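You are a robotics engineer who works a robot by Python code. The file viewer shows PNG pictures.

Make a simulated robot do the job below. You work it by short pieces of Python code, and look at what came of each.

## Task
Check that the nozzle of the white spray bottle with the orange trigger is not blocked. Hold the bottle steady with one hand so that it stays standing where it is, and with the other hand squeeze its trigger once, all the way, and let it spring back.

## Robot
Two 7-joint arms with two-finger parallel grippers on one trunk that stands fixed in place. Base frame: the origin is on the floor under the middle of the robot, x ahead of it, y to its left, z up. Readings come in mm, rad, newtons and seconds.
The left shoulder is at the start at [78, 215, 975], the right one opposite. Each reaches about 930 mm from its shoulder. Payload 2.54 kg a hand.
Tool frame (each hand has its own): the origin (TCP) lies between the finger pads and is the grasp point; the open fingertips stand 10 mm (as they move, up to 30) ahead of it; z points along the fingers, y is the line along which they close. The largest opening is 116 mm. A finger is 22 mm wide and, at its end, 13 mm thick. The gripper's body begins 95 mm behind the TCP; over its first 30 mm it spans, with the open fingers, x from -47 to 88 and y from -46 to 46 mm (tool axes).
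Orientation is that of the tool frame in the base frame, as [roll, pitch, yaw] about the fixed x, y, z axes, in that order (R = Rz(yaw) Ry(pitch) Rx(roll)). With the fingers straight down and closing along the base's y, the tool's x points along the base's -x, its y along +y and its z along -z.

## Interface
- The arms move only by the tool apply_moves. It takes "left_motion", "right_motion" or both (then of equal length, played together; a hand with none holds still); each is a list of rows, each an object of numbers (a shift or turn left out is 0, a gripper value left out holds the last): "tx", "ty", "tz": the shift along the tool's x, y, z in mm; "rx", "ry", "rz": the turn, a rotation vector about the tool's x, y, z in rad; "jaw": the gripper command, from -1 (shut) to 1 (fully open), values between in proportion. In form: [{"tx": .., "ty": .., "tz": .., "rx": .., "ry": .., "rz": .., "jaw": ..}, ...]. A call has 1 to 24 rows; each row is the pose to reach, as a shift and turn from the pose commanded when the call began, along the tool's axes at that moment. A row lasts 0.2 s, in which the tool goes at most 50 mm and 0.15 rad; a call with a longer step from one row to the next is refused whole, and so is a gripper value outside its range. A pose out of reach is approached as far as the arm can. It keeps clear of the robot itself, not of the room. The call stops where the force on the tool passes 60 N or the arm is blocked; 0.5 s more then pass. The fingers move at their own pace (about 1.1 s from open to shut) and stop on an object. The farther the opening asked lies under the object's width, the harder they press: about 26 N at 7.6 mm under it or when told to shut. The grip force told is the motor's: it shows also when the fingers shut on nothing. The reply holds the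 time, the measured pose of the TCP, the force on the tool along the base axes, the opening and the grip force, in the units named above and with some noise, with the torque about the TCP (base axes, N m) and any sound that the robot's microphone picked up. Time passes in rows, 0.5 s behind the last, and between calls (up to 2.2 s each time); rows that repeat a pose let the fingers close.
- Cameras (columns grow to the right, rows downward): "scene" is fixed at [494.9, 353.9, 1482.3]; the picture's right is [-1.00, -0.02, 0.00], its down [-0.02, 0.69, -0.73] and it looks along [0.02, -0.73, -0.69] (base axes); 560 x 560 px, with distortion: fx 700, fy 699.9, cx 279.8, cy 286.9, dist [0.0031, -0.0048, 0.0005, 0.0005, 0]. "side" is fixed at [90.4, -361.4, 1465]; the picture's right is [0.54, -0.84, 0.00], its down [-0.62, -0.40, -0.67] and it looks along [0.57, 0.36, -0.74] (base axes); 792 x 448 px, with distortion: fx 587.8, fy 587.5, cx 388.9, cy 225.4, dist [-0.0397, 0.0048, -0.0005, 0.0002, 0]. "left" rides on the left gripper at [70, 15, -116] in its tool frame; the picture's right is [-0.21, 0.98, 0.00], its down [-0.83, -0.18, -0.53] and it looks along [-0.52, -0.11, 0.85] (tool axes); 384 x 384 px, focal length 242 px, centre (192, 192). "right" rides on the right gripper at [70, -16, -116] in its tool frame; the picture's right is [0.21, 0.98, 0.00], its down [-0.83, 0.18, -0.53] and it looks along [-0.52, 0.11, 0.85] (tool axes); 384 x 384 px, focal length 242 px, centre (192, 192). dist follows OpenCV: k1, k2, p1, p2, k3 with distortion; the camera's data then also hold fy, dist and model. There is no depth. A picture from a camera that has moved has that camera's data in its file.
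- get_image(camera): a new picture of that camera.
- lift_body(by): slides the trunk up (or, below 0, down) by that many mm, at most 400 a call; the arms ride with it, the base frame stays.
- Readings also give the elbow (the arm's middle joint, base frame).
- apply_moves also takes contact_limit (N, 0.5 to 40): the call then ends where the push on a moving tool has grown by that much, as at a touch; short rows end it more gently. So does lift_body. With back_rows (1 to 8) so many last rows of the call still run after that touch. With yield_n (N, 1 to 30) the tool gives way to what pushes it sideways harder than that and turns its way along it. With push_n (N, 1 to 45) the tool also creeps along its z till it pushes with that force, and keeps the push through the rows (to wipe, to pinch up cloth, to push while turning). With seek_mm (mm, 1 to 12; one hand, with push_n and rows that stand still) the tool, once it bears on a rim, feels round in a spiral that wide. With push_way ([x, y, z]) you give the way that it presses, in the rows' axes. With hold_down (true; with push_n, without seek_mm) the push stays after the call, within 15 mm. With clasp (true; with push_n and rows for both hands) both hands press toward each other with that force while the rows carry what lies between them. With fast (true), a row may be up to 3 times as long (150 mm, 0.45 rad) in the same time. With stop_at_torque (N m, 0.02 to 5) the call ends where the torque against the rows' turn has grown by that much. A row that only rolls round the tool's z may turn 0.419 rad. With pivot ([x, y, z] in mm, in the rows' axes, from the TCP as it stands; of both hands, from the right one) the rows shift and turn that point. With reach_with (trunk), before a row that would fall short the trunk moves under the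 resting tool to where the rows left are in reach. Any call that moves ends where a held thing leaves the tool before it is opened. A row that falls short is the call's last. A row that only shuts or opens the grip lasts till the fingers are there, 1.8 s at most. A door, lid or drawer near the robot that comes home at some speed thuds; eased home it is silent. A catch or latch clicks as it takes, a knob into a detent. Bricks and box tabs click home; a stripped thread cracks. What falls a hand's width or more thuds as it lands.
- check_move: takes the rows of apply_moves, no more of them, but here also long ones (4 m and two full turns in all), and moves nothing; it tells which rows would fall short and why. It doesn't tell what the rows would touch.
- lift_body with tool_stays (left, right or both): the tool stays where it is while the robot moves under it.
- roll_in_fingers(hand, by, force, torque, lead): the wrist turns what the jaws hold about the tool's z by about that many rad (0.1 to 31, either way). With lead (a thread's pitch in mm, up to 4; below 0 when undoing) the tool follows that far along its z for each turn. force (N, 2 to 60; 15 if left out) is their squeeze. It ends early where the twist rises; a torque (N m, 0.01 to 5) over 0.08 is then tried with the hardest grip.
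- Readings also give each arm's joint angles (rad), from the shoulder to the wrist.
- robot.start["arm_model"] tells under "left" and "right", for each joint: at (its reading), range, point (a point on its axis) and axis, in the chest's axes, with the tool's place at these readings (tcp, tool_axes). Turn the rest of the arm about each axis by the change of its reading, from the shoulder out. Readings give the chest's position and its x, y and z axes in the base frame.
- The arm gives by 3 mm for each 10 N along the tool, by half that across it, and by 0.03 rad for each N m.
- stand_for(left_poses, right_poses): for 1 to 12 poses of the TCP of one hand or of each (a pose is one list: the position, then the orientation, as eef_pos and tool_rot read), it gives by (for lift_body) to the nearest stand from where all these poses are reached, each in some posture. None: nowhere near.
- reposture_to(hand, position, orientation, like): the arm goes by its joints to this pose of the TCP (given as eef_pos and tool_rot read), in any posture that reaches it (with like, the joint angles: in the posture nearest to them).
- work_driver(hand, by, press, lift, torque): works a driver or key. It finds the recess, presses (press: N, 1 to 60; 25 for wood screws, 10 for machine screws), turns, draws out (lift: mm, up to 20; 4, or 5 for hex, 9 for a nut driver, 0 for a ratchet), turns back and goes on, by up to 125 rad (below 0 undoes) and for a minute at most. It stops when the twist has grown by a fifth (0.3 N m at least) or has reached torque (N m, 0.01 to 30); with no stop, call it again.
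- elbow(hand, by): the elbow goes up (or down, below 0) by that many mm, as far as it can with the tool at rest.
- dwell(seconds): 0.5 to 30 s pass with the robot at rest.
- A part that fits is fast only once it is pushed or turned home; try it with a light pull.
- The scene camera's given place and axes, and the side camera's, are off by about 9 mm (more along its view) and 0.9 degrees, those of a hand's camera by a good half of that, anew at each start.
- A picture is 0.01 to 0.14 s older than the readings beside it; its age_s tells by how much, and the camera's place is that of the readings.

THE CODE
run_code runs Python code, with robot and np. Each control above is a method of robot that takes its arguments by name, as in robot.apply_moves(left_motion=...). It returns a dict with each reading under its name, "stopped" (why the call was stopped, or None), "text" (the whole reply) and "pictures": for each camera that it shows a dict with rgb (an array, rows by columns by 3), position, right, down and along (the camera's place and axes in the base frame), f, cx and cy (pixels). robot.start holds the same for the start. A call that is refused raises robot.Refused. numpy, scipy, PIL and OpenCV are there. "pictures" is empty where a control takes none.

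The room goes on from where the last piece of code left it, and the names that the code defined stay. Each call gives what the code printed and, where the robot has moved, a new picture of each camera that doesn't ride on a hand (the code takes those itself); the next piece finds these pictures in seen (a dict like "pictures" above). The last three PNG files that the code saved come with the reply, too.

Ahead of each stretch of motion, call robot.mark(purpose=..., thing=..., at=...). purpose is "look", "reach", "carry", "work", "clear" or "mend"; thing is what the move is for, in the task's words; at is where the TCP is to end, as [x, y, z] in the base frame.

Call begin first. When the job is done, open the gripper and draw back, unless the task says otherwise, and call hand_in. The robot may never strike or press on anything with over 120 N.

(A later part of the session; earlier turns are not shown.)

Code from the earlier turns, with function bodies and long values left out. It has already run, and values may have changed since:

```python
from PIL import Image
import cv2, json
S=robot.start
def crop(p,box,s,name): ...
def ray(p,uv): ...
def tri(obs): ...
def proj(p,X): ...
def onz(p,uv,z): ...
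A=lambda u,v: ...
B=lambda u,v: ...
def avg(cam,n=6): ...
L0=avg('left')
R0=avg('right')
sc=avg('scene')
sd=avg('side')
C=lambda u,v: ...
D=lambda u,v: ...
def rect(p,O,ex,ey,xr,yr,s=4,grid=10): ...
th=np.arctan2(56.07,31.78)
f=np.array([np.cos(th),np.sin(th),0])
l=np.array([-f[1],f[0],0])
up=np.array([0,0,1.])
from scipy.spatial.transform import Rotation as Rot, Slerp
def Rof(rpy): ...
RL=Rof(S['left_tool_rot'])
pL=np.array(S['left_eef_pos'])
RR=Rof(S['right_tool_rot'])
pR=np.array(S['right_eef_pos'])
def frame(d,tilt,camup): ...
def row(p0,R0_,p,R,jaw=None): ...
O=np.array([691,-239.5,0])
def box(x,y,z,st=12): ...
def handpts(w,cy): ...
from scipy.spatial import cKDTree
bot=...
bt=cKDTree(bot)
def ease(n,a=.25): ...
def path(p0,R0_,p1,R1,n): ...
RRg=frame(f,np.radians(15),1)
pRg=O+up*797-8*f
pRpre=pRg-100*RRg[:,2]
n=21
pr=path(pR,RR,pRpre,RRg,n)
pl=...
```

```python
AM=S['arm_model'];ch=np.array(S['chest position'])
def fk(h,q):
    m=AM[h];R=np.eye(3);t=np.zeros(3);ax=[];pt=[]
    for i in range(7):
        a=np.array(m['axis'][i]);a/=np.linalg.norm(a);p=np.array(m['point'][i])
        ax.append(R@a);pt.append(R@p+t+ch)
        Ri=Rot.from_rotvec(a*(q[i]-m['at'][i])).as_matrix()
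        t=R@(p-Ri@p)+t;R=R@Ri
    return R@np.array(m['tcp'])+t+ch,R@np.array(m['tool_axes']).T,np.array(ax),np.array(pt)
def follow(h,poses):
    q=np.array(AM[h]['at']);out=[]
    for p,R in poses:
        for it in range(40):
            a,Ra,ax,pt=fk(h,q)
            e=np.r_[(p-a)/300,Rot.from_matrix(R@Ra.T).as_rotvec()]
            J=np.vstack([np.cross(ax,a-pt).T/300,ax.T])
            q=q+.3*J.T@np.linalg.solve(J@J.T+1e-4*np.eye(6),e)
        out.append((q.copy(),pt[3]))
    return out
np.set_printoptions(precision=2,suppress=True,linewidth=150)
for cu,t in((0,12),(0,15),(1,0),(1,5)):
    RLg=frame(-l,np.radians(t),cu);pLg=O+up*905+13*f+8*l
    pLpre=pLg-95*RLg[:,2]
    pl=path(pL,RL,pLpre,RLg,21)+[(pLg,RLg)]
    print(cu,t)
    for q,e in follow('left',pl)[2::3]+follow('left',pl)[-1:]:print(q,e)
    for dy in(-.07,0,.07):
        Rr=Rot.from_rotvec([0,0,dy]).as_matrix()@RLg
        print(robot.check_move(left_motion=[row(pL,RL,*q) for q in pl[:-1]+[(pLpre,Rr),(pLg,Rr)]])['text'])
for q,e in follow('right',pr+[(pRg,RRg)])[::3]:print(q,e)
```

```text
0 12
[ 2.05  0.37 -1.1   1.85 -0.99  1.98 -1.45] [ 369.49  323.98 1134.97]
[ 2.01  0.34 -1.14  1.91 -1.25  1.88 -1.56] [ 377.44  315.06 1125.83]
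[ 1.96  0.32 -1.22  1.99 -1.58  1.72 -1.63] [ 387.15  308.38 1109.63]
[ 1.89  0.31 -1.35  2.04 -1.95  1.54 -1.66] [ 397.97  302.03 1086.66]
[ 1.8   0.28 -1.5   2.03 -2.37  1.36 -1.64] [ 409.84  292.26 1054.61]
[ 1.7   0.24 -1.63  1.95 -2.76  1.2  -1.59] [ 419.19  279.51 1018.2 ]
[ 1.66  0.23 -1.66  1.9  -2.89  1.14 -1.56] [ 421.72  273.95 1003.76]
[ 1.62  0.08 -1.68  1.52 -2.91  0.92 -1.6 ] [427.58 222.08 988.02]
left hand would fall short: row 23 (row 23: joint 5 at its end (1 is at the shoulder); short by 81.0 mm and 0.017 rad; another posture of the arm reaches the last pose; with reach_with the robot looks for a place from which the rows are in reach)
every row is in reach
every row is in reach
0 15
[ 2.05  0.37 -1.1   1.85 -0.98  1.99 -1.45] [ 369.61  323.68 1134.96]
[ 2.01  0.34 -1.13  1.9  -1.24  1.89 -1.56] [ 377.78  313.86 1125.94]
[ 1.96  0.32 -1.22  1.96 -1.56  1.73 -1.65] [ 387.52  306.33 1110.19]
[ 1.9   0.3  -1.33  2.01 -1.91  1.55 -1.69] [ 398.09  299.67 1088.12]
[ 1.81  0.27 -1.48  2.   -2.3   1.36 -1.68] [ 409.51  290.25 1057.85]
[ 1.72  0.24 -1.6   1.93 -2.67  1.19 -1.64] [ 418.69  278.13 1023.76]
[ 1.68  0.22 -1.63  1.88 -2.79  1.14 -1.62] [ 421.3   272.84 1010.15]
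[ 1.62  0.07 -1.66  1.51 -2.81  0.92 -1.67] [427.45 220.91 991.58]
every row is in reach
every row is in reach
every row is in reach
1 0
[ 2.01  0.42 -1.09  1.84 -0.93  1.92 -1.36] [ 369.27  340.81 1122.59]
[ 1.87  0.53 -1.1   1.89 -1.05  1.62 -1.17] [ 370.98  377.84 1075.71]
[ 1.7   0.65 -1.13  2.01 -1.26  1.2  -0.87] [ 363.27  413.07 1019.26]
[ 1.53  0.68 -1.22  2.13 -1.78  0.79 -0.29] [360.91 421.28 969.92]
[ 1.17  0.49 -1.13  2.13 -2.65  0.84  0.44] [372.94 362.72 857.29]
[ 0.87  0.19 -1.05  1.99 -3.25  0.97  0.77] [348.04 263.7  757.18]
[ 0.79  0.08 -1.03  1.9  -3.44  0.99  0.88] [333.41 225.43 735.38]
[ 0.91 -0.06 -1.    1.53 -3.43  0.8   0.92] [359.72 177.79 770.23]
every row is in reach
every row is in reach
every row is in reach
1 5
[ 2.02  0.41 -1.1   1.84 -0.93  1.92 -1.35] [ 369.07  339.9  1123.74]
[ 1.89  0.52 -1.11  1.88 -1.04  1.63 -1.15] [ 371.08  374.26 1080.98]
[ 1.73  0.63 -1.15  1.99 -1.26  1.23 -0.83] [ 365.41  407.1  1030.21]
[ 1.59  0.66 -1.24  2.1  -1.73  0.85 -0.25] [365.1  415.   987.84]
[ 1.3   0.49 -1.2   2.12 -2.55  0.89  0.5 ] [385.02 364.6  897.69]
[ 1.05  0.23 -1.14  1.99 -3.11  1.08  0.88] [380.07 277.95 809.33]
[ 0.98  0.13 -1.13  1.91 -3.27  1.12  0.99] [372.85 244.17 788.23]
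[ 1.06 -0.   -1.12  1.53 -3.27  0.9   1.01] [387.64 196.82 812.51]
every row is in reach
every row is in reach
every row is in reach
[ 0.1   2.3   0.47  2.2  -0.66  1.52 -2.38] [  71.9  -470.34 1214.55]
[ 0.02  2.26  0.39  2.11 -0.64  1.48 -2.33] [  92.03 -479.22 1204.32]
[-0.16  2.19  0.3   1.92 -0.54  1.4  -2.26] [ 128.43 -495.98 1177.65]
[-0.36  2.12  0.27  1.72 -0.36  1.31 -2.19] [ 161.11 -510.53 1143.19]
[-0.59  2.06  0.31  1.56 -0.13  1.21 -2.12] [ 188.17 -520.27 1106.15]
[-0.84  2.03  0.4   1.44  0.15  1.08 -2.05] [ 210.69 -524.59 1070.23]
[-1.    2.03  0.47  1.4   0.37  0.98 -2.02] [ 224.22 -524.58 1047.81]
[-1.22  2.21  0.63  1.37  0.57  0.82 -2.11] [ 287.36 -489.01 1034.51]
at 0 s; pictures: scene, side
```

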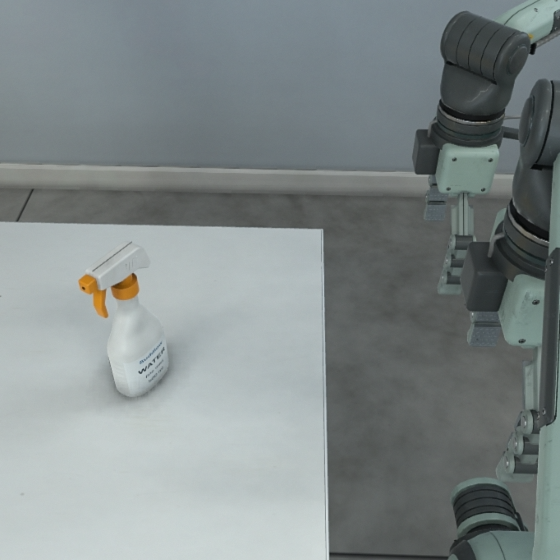

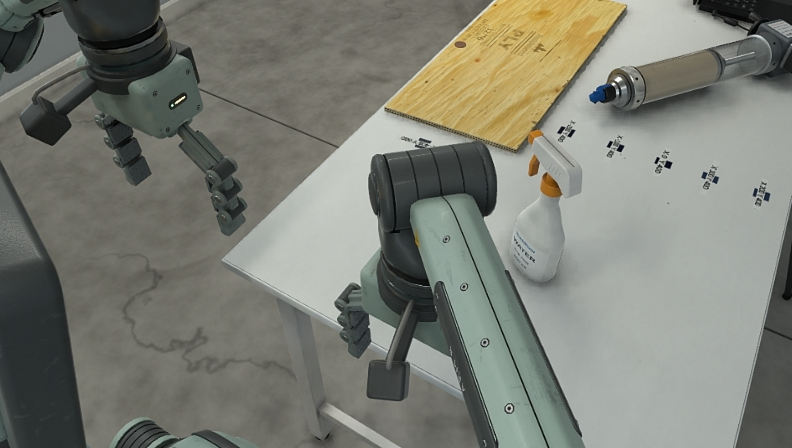

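```python
J=lambda w:w/58-1
RLg=frame(-l,np.radians(14),0);pLg=O+up*904+13*f-8*RLg[:,2]
pLpre=pLg-85*RLg[:,2]
n=22
pl=path(pL,RL,pLpre,RLg,n)
pr=[(p-f*28*np.sin(np.pi*s**1.8),R) for (p,R),s in zip(path(pR,RR,pRpre,RRg,n),ease(n))]
lm=[row(pL,RL,*q,J(116-26*s)) for q,s in zip(pl,ease(n))]
rm=[row(pR,RR,*q,J(116-22*s)) for q,s in zip(pr,ease(n))]
c=robot.check_move(left_motion=lm,right_motion=rm)['text'];print(c)
if c.startswith('every'):
    robot.mark(purpose='reach',thing='spray bottle',at=pRpre.tolist())
    r=robot.apply_moves(left_motion=lm,right_motion=rm);print(r['text'])
    print(pLpre,pRpre)
    L1=avg('left');R1=avg('right');r1=r
    crop(L1,(0,0,384,384),3,'a.png');crop(R1,(0,0,384,384),3,'b.png')
```

```text
every row is in reach
clock: 5.0
left_eef_pos: [618.5, -181.8, 926.3]
left_tool_rot: [3.123, 1.328, 2.609]
left_force: [0.1, 0.2, 1.0]
left_torque: [-0.01, 0.03, -0.01]
left_width: 88.9
left_grip_force: 0.1
left_joint angles: [1.824, 0.188, -1.794, 1.859, -2.793, 1.072, -1.44]
left_elbow: [417.1, 261.7, 1057.5]
right_eef_pos: [640.1, -330.1, 822.4]
right_tool_rot: [3.131, -1.312, 1.065]
right_force: [-0.4, -0.1, -0.4]
right_torque: [-0.03, 0.03, 0.02]
right_width: 94.6
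right_grip_force: 0.1
right_joint angles: [-1.031, 2.025, 0.494, 1.396, 0.41, 0.948, -2.021]
right_elbow: [227.3, -526.5, 1044.3]
left joints allow a turn about the tool's z of: [2.269, -4.712]
right joints allow a turn about the tool's z of: [5.411, -1.047]
trunk travel left (down, up): [-212.0, 77.0]
chest position: [47.3, 0.2, 974.8]
chest axes: [[1.0, 0.0, 0.0001], [0.0, 1.0, 0.0], [-0.0001, 0.0, 1.0]]
[ 618.91 -183.69  926.5 ] [ 639.43 -330.49  822.88]
at 5 s; pictures: scene, side, a.png, b.png
```

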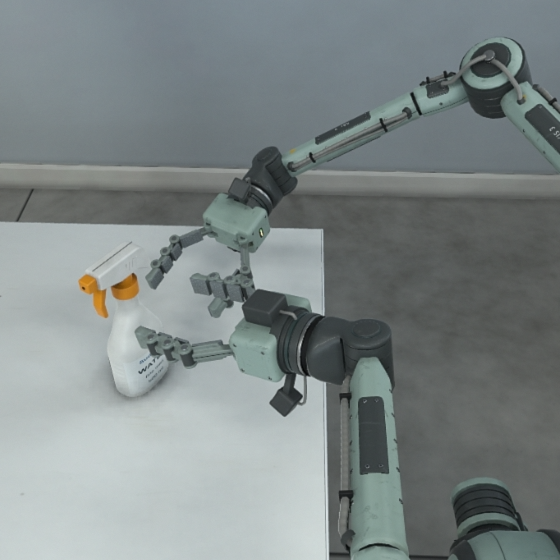

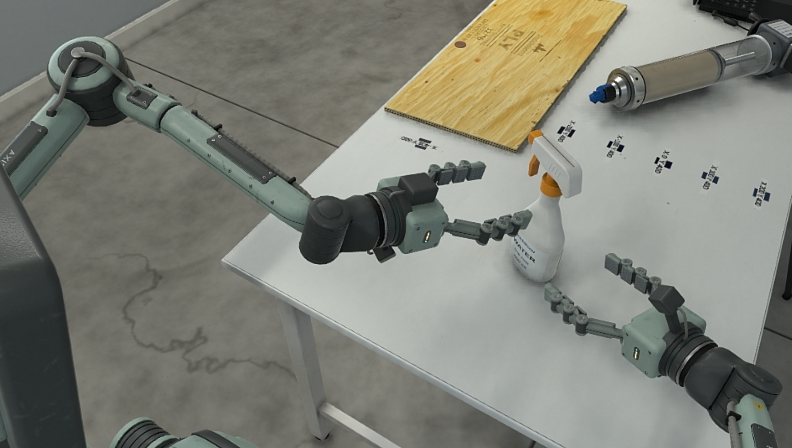

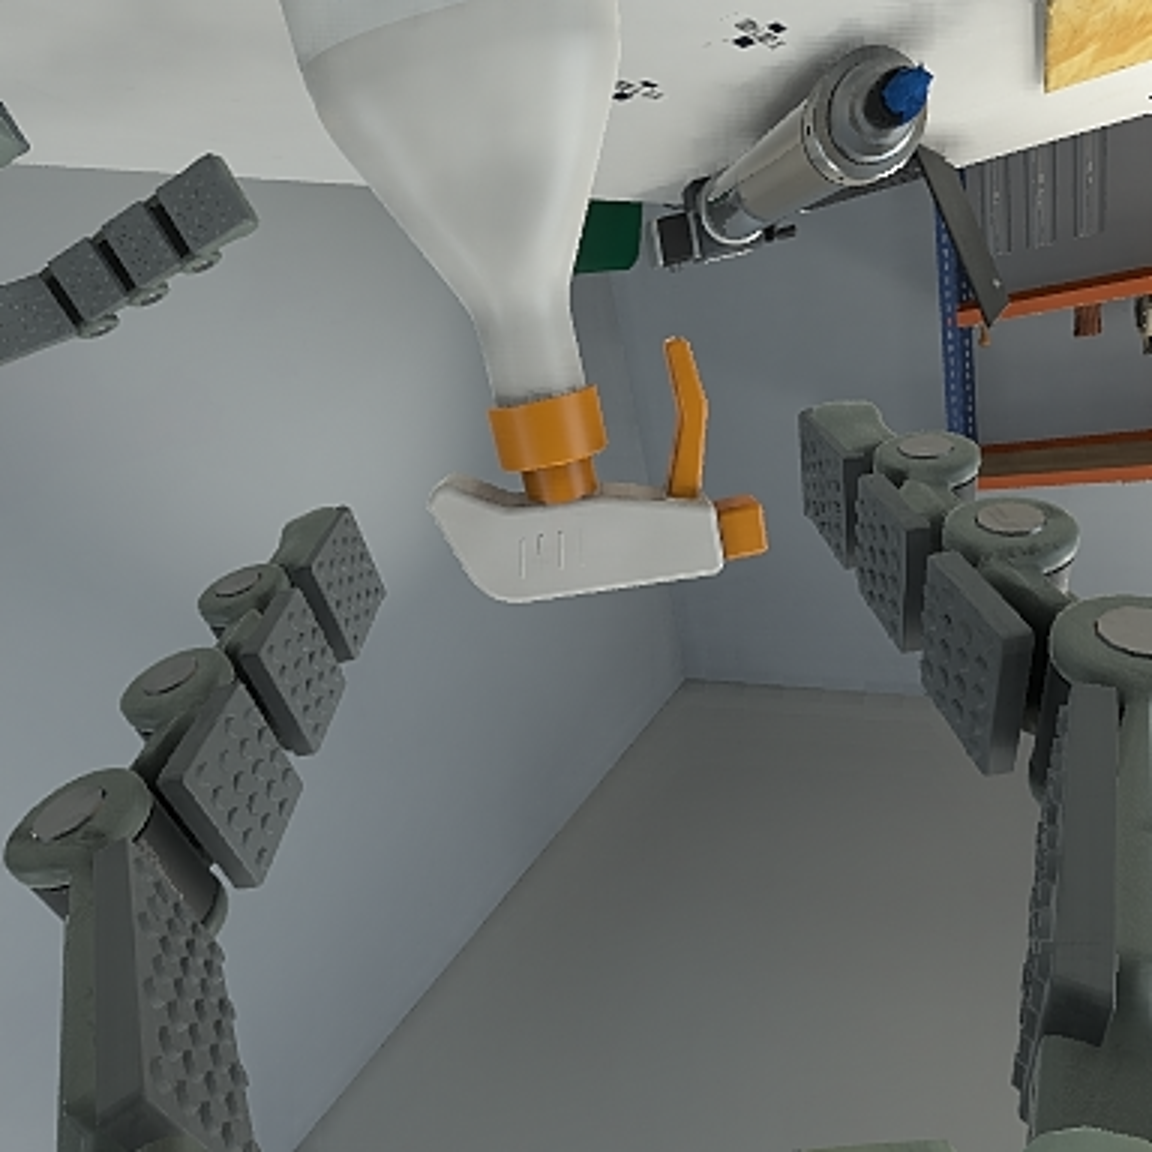

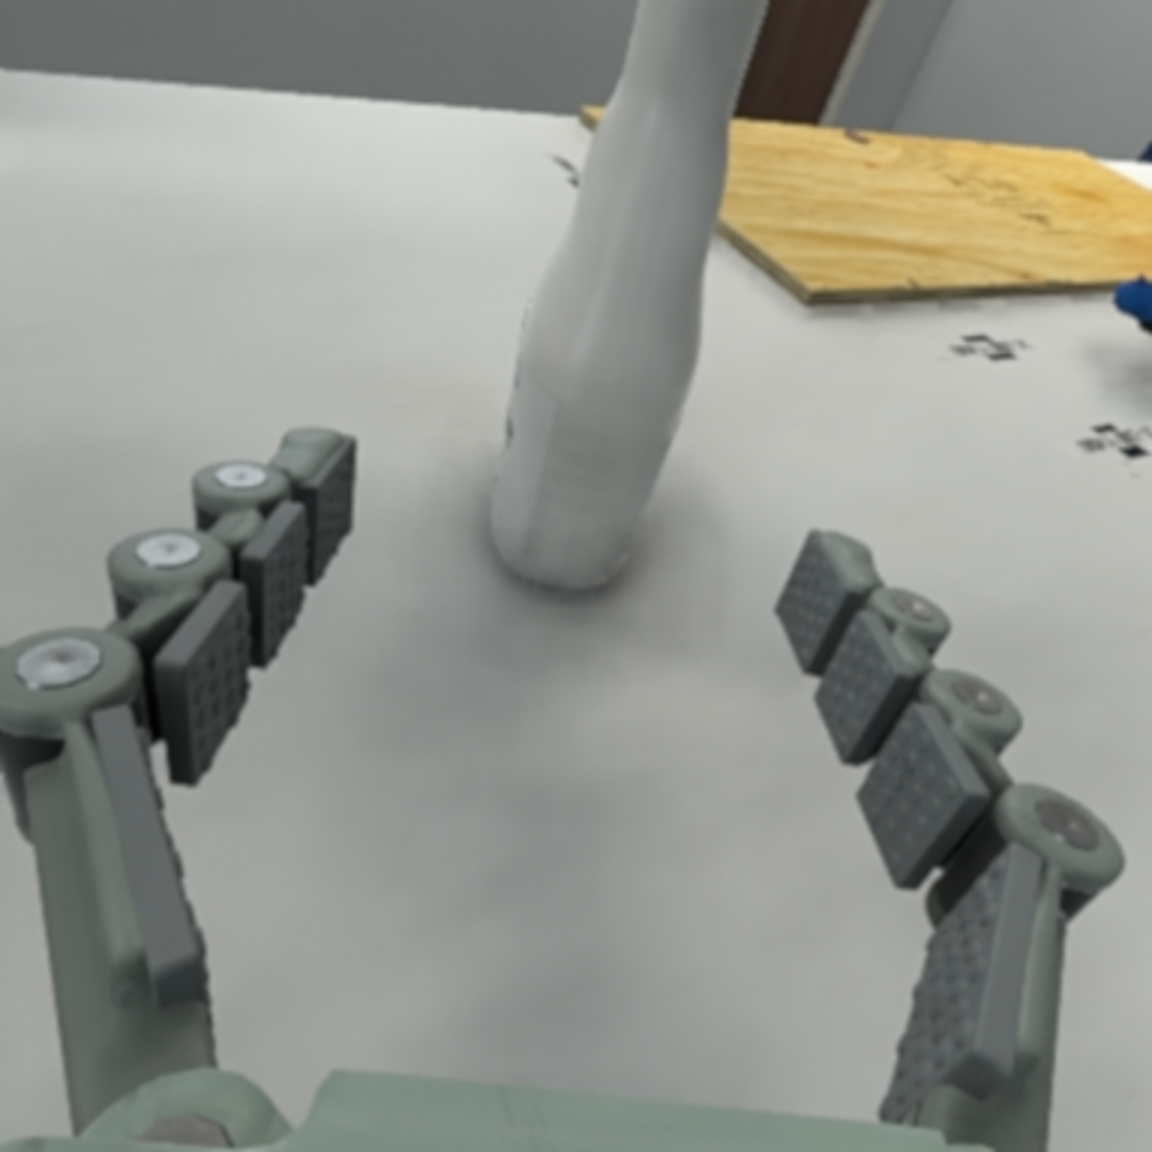

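```python
sc1=avg('scene');sd1=avg('side')
g=robot.get_image(camera='left');print(g['text']);print({k:v for k,v in L1.items() if k!='rgb'})
crop(sc1,(70,230,260,410),6,'a.png');crop(sd1,(430,120,670,340),5,'b.png');crop(L1,(130,90,270,210),8,'c.png')
```

```text
taken
{'position': array([ 513.9, -106.2,  887.3]), 'right': array([0.52, 0.82, 0.21]), 'down': array([-0.37, -0.01,  0.93]), 'along': array([ 0.77, -0.57,  0.3 ]), 'f': 242.2, 'cx': 192.0, 'cy': 192.0, 'age_s': 0.021}
at 5 s; pictures: a.png, b.png, c.png
```

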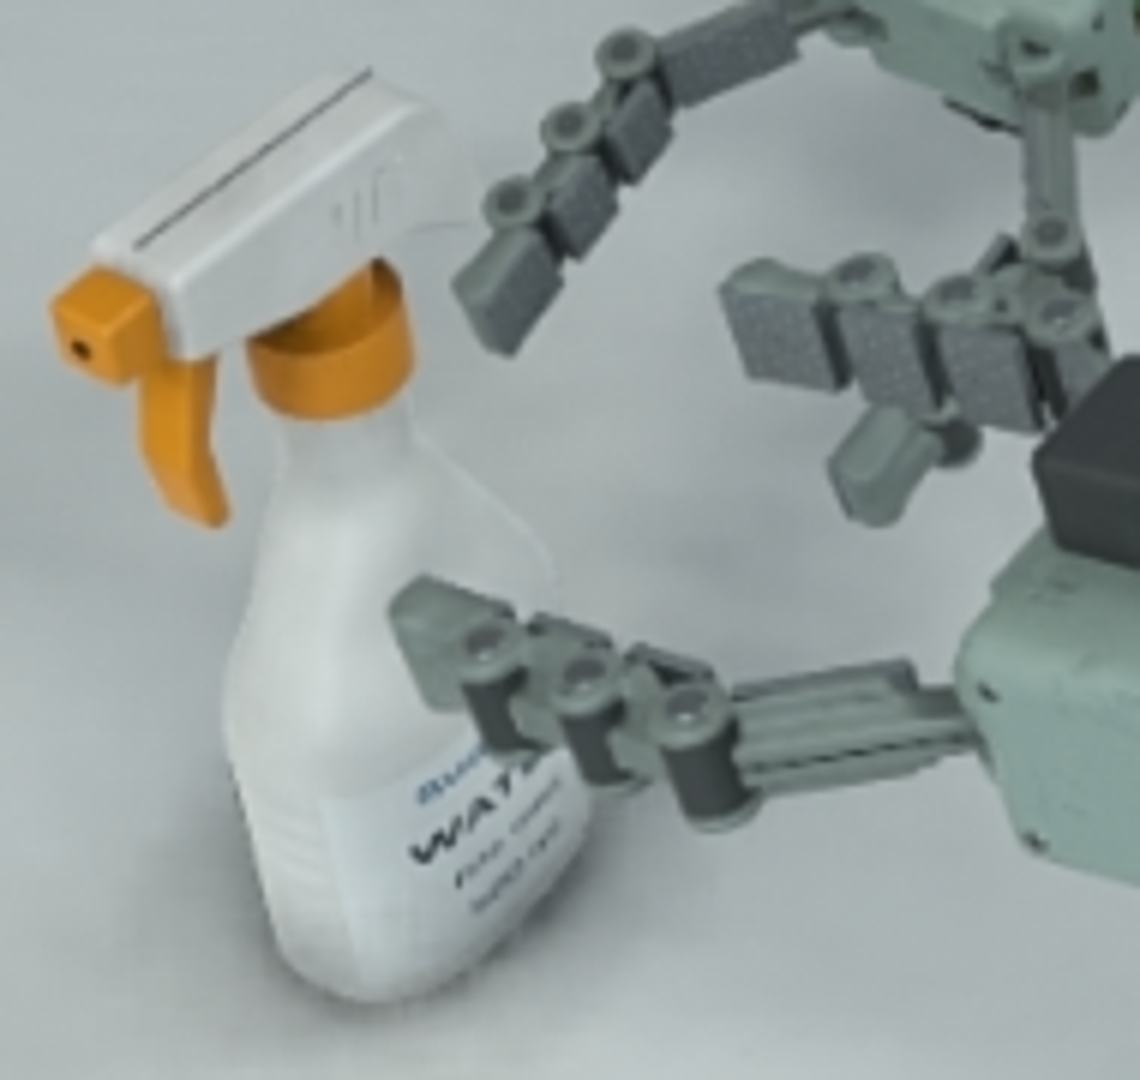

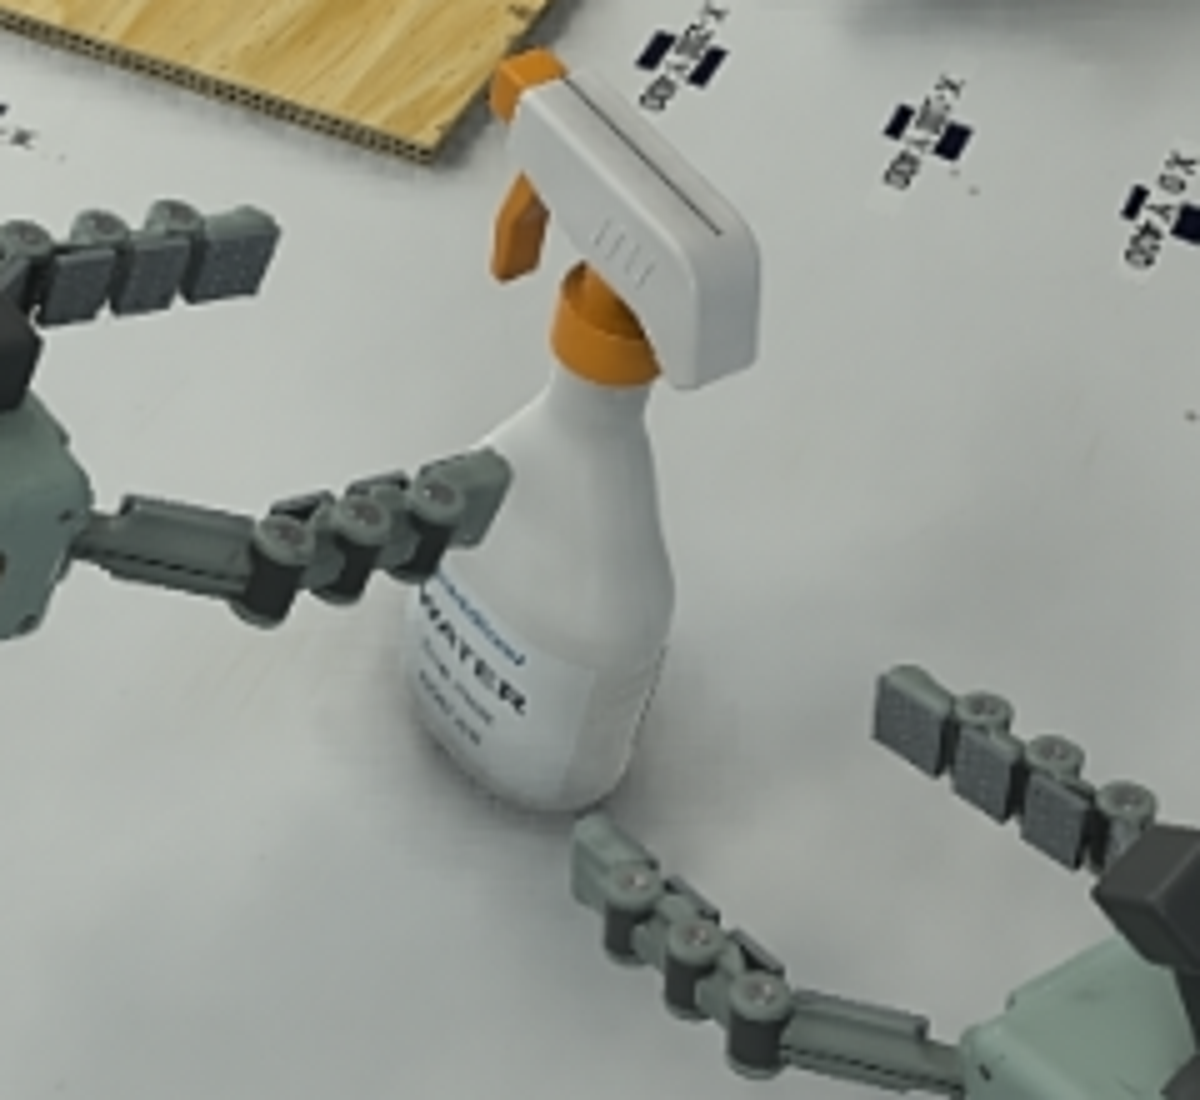

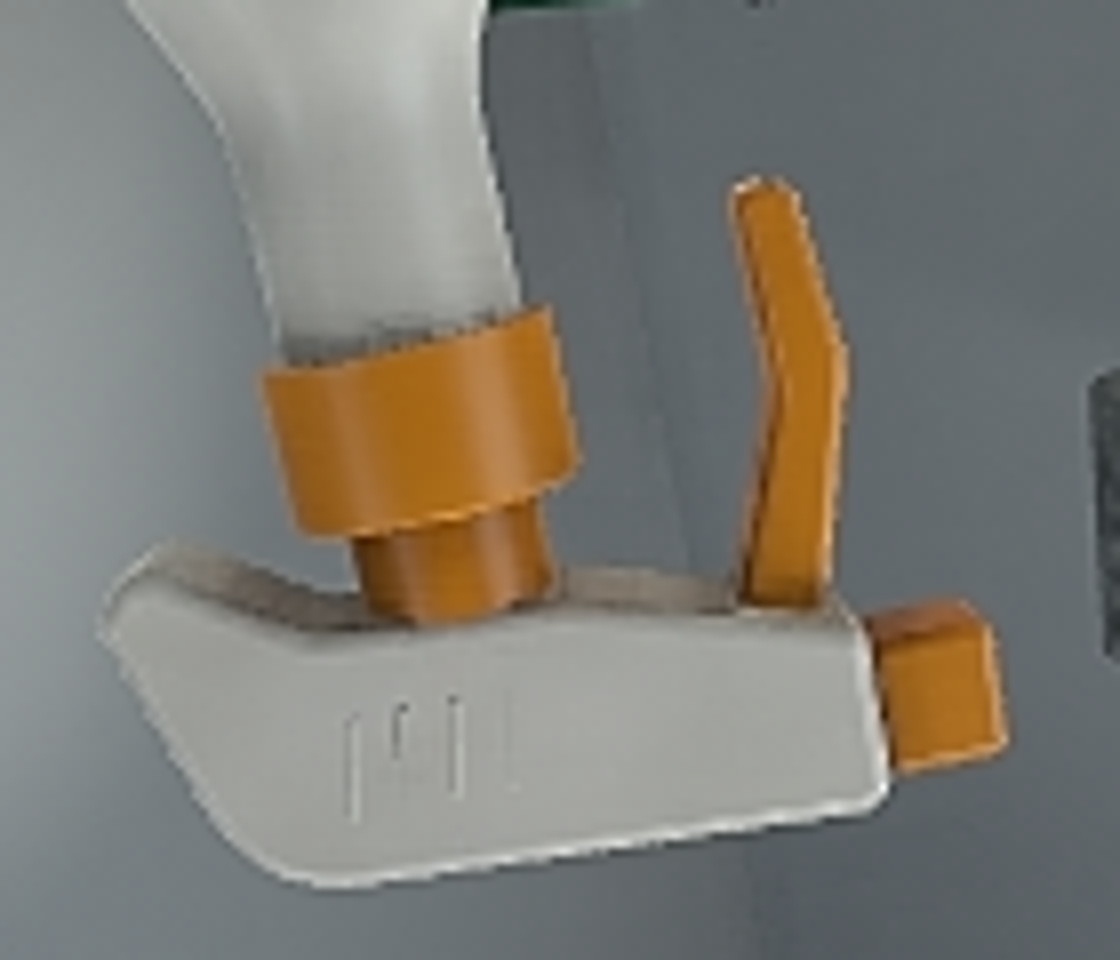

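```python
from scipy.optimize import least_squares
E=lambda u,v:(70+u/6-.5,230+v/6-.5)
F=lambda u,v:(430+u/5-.5,120+v/5-.5)
G=lambda u,v:(u/3-.5,v/3-.5)
H=lambda u,v:(130+u/8-.5,90+v/8-.5)
I2=lambda u,v:(u/2-.5,v/2-.5)
def camR(p): return np.column_stack([p['right'],p['down'],p['along']])
def corr(p,d):
    R=camR(p);q=dict(p);q['position']=p['position']+R@d[:3];R2=R@Rot.from_rotvec(d[3:]).as_matrix()
    q['right'],q['down'],q['along']=R2.T;return q
hands={'L':(np.array(r1['left_eef_pos']),Rof(r1['left_tool_rot']),r1['left_width']),'R':(np.array(r1['right_eef_pos']),Rof(r1['right_tool_rot']),r1['right_width'])}
print([hands[h][1].T@(p['position']-hands[h][0]) for h,p in(('L',L1),('R',R1))])
cams={'sc':(sc,0),'sd':(sd,1),'L0':(L0,2),'L1':(L1,2),'R0':(R0,3),'R1':(R1,3)}
kn=[]
def add(c,T,h,sx,sy,pts):
    for i,q in enumerate(pts):
        if q: kn.append((c,h,sx,sy,i,T(*q)))
add('sc',E,'R',1,1,[(511,201),(568,126),(625,53)]);add('sc',E,'R',1,-1,[None,None,(1051,235)])
add('sc',E,'L',-1,1,[(487,643),(586,673),(690,706)]);add('sc',E,'L',-1,-1,[(860,272),(958,292),(1060,313)])
add('sd',F,'L',-1,1,[(172,213),(99,224),(22,236)]);add('sd',F,'L',-1,-1,[(436,494),(362,516),(284,537)])
add('sd',F,'R',1,1,[(984,707),(1054,751),(1127,800)]);add('sd',F,'R',1,-1,[(635,880),(696,935),(760,992)])
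add('L1',G,'L',1,1,[(926,445),(1009,517),(1140,630)]);add('L1',G,'L',1,-1,[(240,582),(172,673),(72,810)])
add('R1',G,'R',1,-1,[(241,476),(168,550),(60,663)]);add('R1',G,'R',1,1,[(915,607),(978,697),(1066,822)])
pts={'seamF':[('sc',A(196,277)),('sd',B(379,154)),('L0',C(460,1069))],
'seamB':[('sc',A(432,101)),('sd',B(567,341)),('L0',C(143,1015))],
'trig':[('sc',A(258,545)),('sd',B(318,390)),('L0',C(545,707)),('R0',D(468,930)),('L1',H(762,183))],
'nozTL':[('sc',A(163,367)),('sd',B(293,143)),('L0',C(560,1032)),('L1',H(1005,748))],
'board':[('R1',G(808,293)),('L1',G(1047,92)),('sd',F(432,152)),('L0',I2(375,619)),('R0',I2(385,665))],
'board2':[('R1',G(581,107)),('sd',(384.5,107)),('L0',I2(563,584)),('R0',I2(577,682))],
'm1':[('sd',F(682,60)),('L1',G(760,35)),('R1',G(988,347)),('L0',I2(356,655)),('R0',I2(331,692))],
'm2':[('sd',F(927,133)),('L1',G(635,90)),('R1',G(1118,440)),('L0',I2(302,664)),('R0',I2(268,688))],
'W':[('sc',A(478,888)),('sd',B(208,775)),('L0',C(598,252)),('R0',D(517,357))],
'R':[('sc',A(622,750)),('sd',B(322,908)),('L0',C(408,212)),('R0',D(352,264)),('R1',G(510,432))],
'tc':[('sd',(221.5,260)),('L0',I2(567,266))]}
names=list(pts);X0=[tri([(cams[c][0],uv) for c,uv in pts[k]])[0] for k in names]
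def unpack(x): return x[:24].reshape(4,6),x[24:32],x[32:].reshape(-1,3)
def res(x):
    d,k,X=unpack(x);cc={c:corr(p,d[i]) for c,(p,i) in cams.items()};o=[]
    for c,h,sx,sy,i,uv in kn:
        p,R,w=hands[h];q=p+R@np.array([sx*k[0],sy*(w/2+k[1+i]),k[4+i]+(k[7] if h=='R' else 0)])
        o+=list((proj(cc[c],q)[0]-uv)/(.6 if c[0]=='s' else 1.))
    for nme,Xi in zip(names,X):
        for c,uv in pts[nme]: o+=list((proj(cc[c],Xi)[0]-uv)/(.7 if c[0]=='s' else 1.))
    for i in range(4): o+=list(d[i,:3]/(7 if i<2 else 4))+list(d[i,3:]/(.012 if i<2 else .007))
    return np.array(o)
x0=np.r_[np.zeros(24),14,10,12,14,-10,-33,-56,-1,np.ravel(X0)]
so=least_squares(res,x0,loss='soft_l1',x_scale='jac');dc,kk,X=unpack(so.x)
print(np.sqrt(np.mean(so.fun**2)),np.abs(so.fun).max());print(dc[:,:3],np.degrees(dc[:,3:]),kk)
for nme,Xi in zip(names,X):print(nme,Xi,np.array([f,l,up])@(Xi-O))
print(np.degrees(np.arctan2(*(X[0]-X[1])[1::-1])))
cc={c:corr(p,dc[i]) for c,(p,i) in cams.items()}
Image.fromarray(np.hstack([rect(cc['L1'],O,f,up,(-60,80),(720,1000),4),rect(cc['R1'],O,l,up,(-60,60),(720,1000),4)])).save('a.png')
```

```text
[array([  68.75,   14.16, -115.11]), array([  72.1 ,  -16.93, -116.24])]
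7.133377956976311 75.57507987505618
[[  2.96   6.62 -31.26]
 [  0.9   -9.05  -0.27]
 [ -2.13   0.14   0.01]
 [  1.31  -1.54  -7.75]] [[ 0.33 -0.05 -0.57]
 [-0.48  0.12  0.57]
 [ 0.05  0.77  0.11]
 [-0.57 -0.22 -0.21]] [ 14.78  13.75  14.35  14.77  -7.75 -32.1  -56.61  -2.97]
seamF [ 719.74 -204.61  968.34] [ 44.53  -7.8  968.34]
seamB [ 686.1  -261.01  966.08] [-21.12  -6.34 966.08]
trig [ 720.22 -203.48  895.59] [ 45.74  -7.66 895.59]
nozTL [ 722.67 -185.21  961.54] [ 62.85  -0.78 961.54]
board [ 919.35 -112.25  755.07] [ 223.3  -135.92  755.07]
board2 [900.88 163.56 753.84] [454.14  16.16 753.84]
m1 [1004.09 -177.93  762.03] [ 207.95 -242.02  762.03]
m2 [1018.52 -268.86  754.56] [ 135.96 -299.41  754.56]
W [ 690.02 -206.64  788.18] [ 28.1   17.06 788.18]
R [ 664.43 -247.44  790.05] [-20.01  19.2  790.05]
tc [443.89 181.68 737.38] [244.57 422.66 737.38]
59.187633360583774
at 5 s; pictures: a.png
```

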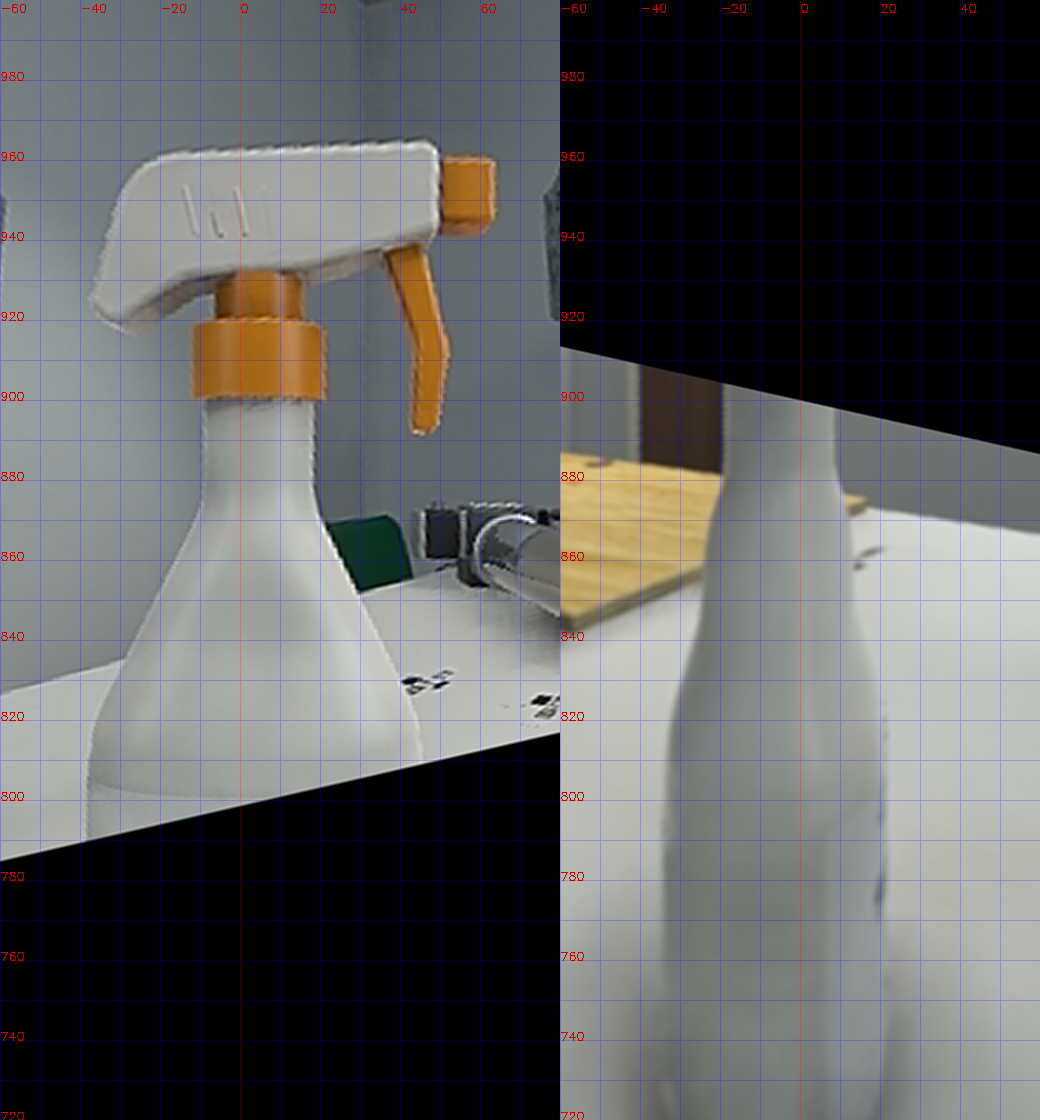

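```python
def report():
    for c,h,sx,sy,i,uv in kn:
        p,R,w=hands[h];k=kk;q=p+R@np.array([sx*k[0],sy*(w/2+k[1+i]),k[4+i]+(k[7] if h=='R' else 0)])
        e=proj(cc[c],q)[0]-uv
        if np.abs(e).max()>1.2:print(c,h,sy,i,e)
    for nme,Xi in zip(names,X):
        for c,uv in pts[nme]:
            e=proj(cc[c],Xi)[0]-uv
            if np.abs(e).max()>1.2:print(nme,c,e)
report()
for i in range(4):print(robot.get_image(camera='left')['pictures']['left']['position'],robot.get_image(camera='right')['pictures']['right']['position'])
print(RL.T@(L0['position']-pL),RR.T@(R0['position']-pR));print(RL.T@camR(L0)*100,hands['L'][1].T@camR(L1)*100)
```

```text
trig L0 [1.36 0.67]
trig R0 [-0.55 -1.27]
trig L1 [-0.61  4.03]
nozTL L1 [-0.37  1.24]
board L1 [ -2.16 -75.58]
board R0 [0.22 1.22]
m1 sd [0.68 2.19]
m1 L1 [45.24 -7.12]
m1 R1 [-0.19 -4.96]
m1 L0 [-5.83  2.33]
m1 R0 [-1.55  2.61]
m2 sd [0.03 3.25]
m2 L1 [34.33 -6.46]
m2 R1 [ 0.31 -1.34]
m2 L0 [-4.74  1.34]
m2 R0 [-1.76  0.68]
W R0 [-0.25 -1.28]
R R1 [-0.04  1.3 ]
tc L0 [0.06 1.21]
[ 513.9 -106.2  887.3] [ 578.8 -403.3  921.8]
[ 513.9 -106.2  887.3] [ 578.8 -403.3  921.8]
[ 513.9 -106.2  887.3] [ 578.8 -403.3  921.8]
[ 513.9 -106.2  887.3] [ 578.8 -403.3  921.8]
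[  72.22   16.07 -117.87] [  69.39  -14.73 -117.26]
[[-21.38 -82.53 -52.26]
 [ 97.69 -18.17 -11.28]
 [ -0.19 -53.46  84.51]] [[-21.5  -82.72 -51.92]
 [ 97.66 -18.3  -11.3 ]
 [ -0.16 -53.14  84.72]]
at 5 s; pictures: none, as the robot has not moved
```

```python
def mount(sy):
    pos=np.array([70,15.3*sy,-116.]);al=np.array([-.521,-.1145*sy,.8458]);al/=np.linalg.norm(al)
    ri=np.array([-.2146*sy,.9767,0]);ri-=al*(ri@al);ri/=np.linalg.norm(ri)
    return pos,np.column_stack([ri,np.cross(al,ri),al])
def toolfrom(p,sy):
    pos,M=mount(sy);R=camR(p)@M.T;return p['position']-R@pos,R
for p,sy,pc,Rc,h in((L1,1,pLpre,RLg,'L'),(R1,-1,pRpre,RRg,'R')):
    a,Ra=toolfrom(p,sy);print(a-pc,hands[h][0]-pc,np.degrees(Rot.from_matrix(Ra@Rc.T).as_rotvec()),np.degrees(Rot.from_matrix(hands[h][1]@Rc.T).as_rotvec()))
def camat(p,sy,a,R):
    pos,M=mount(sy);q=dict(p);q['position']=a+R@pos;q['right'],q['down'],q['along']=(R@M).T;return q
for p,sy,pc,Rc,h in((L1,1,pLpre,RLg,'L'),(R1,-1,pRpre,RRg,'R')):
    a,Ra=toolfrom(p,sy)
    am=(a+pc+hands[h][0])/3;Rm=Rot.from_matrix([Ra,Rc,hands[h][1]]).mean().as_matrix()
    hands[h]=(am,Rm,hands[h][2]);cams[h+'1']=(camat(p,sy,am,Rm),cams[h+'1'][1])
for k in('board','m1','m2'):pts[k]=[o for o in pts[k] if o[0]!='L1']
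pts['trig']=[('sc',A(256,545)),('sd',B(322,392)),('L0',C(545,705)),('R0',D(468,927)),('L1',H(764,192))]
so=least_squares(res,so.x,loss='soft_l1',x_scale='jac');dc,kk,X=unpack(so.x)
print(np.sqrt(np.mean(so.fun**2)),np.abs(so.fun).max());print(dc[:,:3],np.degrees(dc[:,3:]),kk)
for nme,Xi in zip(names,X):print(nme,Xi,np.array([f,l,up])@(Xi-O))
print(np.degrees(np.arctan2(*(X[0]-X[1])[1::-1])))
cc={c:corr(p,dc[i]) for c,(p,i) in cams.items()};report()
lo=(X[0]+X[1]-2*O)@l/2
Image.fromarray(np.hstack([rect(cc['L1'],O+lo*l,f,up,(-60,80),(720,1000),4),rect(cc['R1'],O+4*f,l,up,(-60,60),(720,1000),4)])).save('a.png')
```

```text
[0.24 0.44 0.51] [-0.41  1.89 -0.2 ] [ 0.28 -0.13  0.17] [ 0.18 -0.21  0.06]
[-0.55  1.3   1.51] [ 0.67  0.39 -0.48] [ 0.03 -0.18 -0.11] [ 0.07 -0.22 -0.02]
0.519473027586473 2.5268545159250766
[[  1.38   3.35 -17.69]
 [  6.18  -6.13   9.23]
 [ -2.39   1.45   4.64]
 [ -0.62  -3.38  -4.81]] [[ 0.06 -0.07 -0.54]
 [-0.28 -0.1   0.66]
 [-0.02  0.73  0.2 ]
 [-0.74  0.03 -0.13]] [ 13.28  12.81  13.4   13.81  -7.46 -31.42 -55.53  -1.49]
seamF [ 718.41 -205.13  967.02] [ 43.41  -6.9  967.02]
seamB [ 685.36 -260.9   964.35] [-21.4   -5.64 964.35]
trig [ 718.99 -204.29  895.5 ] [ 44.43  -6.99 895.5 ]
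nozTL [ 720.67 -185.83  961.26] [ 61.32   0.66 961.26]
board [ 921.85 -111.56  750.42] [ 225.14 -137.74  750.42]
board2 [902.56 163.05 752.14] [454.52  14.44 752.14]
m1 [1033.35 -168.45  741.22] [ 230.62 -262.8   741.22]
m2 [1041.37 -262.52  741.09] [ 152.74 -316.16  741.09]
W [ 689.2  -206.53  789.  ] [ 27.8   17.82 789.  ]
R [ 664.32 -247.31  789.59] [-19.95  19.36 789.59]
tc [447.34 179.47 737.16] [244.35 418.57 737.16]
59.3496383919535
tc L0 [0.07 1.44]
at 5 s; pictures: a.png
```

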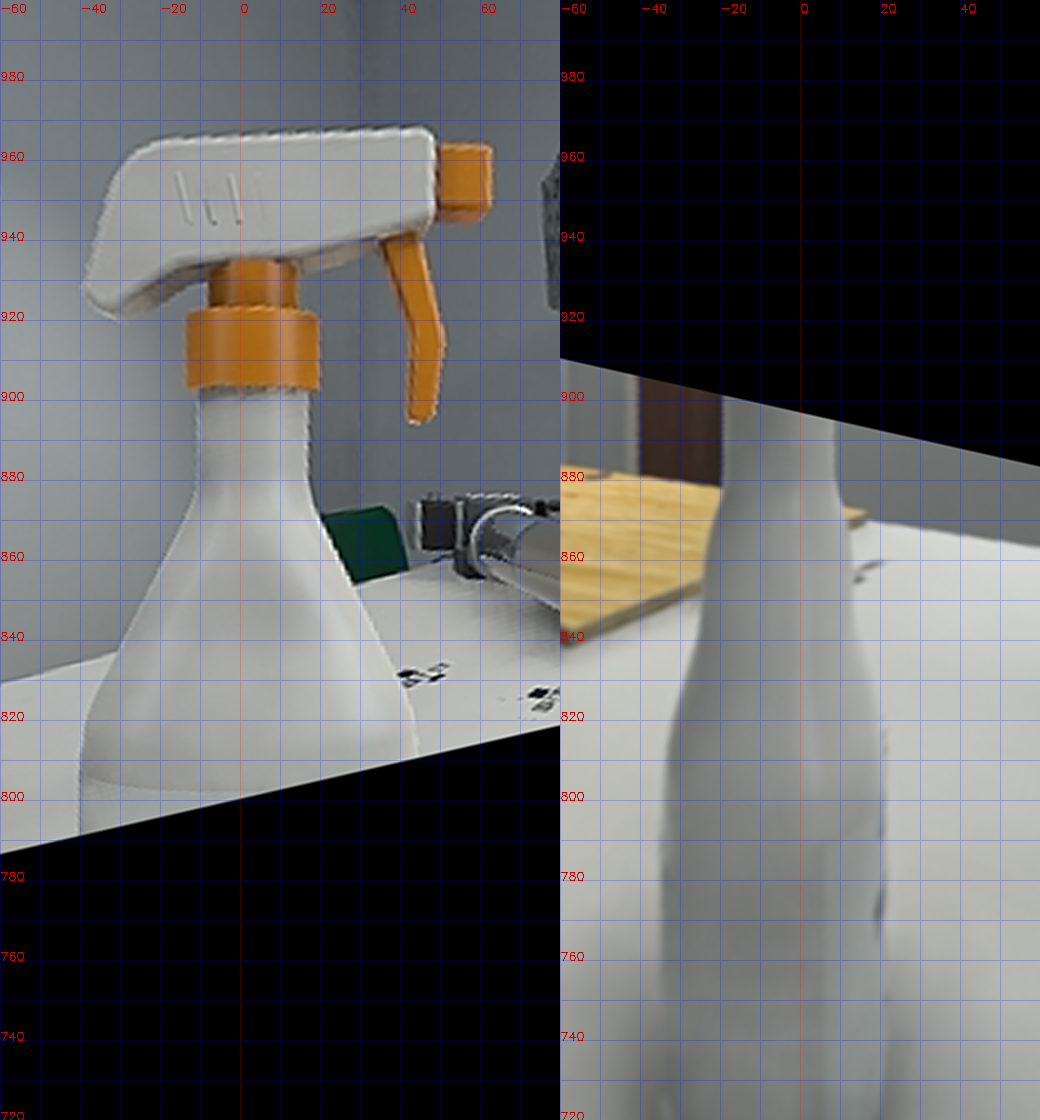

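```python
O=O+3*f-6.6*l
th=np.radians(59.5);f=np.array([np.cos(th),np.sin(th),0]);l=np.array([-f[1],f[0],0]);print(O)
cmd={'L':(pLpre,RLg),'R':(pRpre,RRg)}
RR2=frame(f,np.radians(15),1);pRg=O+up*792-12*RR2[:,2]
n=7
rm=[row(*cmd['R'],*q,J(94-20*s)) for q,s in zip(path(*cmd['R'],pRg,RR2,n),ease(n))]
rm+=[row(*cmd['R'],pRg,RR2,J(w)) for w in(64,57,52,47)]
c=robot.check_move(right_motion=rm)['text'];print(c)
if c.startswith('every'):
    robot.mark(purpose='reach',thing='spray bottle',at=pRg.tolist())
    r=robot.apply_moves(right_motion=rm);print(r['text']);cmd['R']=(pRg,RR2);print(pRg)
    L2=avg('left');R2=avg('right')
    crop(R2,(0,0,384,384),2,'b.png')
    Image.fromarray(np.hstack([rect(p,O,f,up,(-60,80),(780,1000),4) for p in(cc['L1'],dict(cc['L1'],rgb=L2['rgb']))])).save('a.png')
```

```text
[ 698.22 -240.14    0.  ]
every row is in reach
clock: 8.2
left_eef_pos: [618.4, -181.7, 926.4]
left_tool_rot: [3.123, 1.328, 2.609]
left_force: [0.9, -0.1, 0.3]
left_mean force: [-0.31, 0.3, -0.15]
left_torque: [0.0, 0.04, -0.02]
left_width: 88.9
left_grip_force: 0.1
left_joint angles: [1.824, 0.188, -1.794, 1.859, -2.791, 1.072, -1.44]
left_elbow: [418.2, 264.6, 1059.4]
right_eef_pos: [692.5, -249.4, 795.0]
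right_tool_rot: [-3.134, -1.31, 1.033]
right_force: [-0.6, 1.0, -0.3]
right_mean force: [-0.29, 0.21, 0.15]
right_torque: [0.01, 0.03, -0.01]
right_width: 50.4
right_grip_force: 8.6
right_joint angles: [-1.159, 2.281, 0.48, 1.358, 0.745, 0.86, -2.203]
right_elbow: [302.4, -474.6, 1052.4]
right joints allow a turn about the tool's z of: [5.411, -0.698]
trunk travel left (down, up): [-212.0, 77.0]
chest position: [47.2, 0.2, 974.7]
chest axes: [[1.0, 0.0, 0.0001], [0.0, 1.0, -0.0001], [-0.0001, 0.0001, 1.0]]
[ 692.34 -250.13  795.11]
at 8 s; pictures: scene, side, b.png, a.png
```

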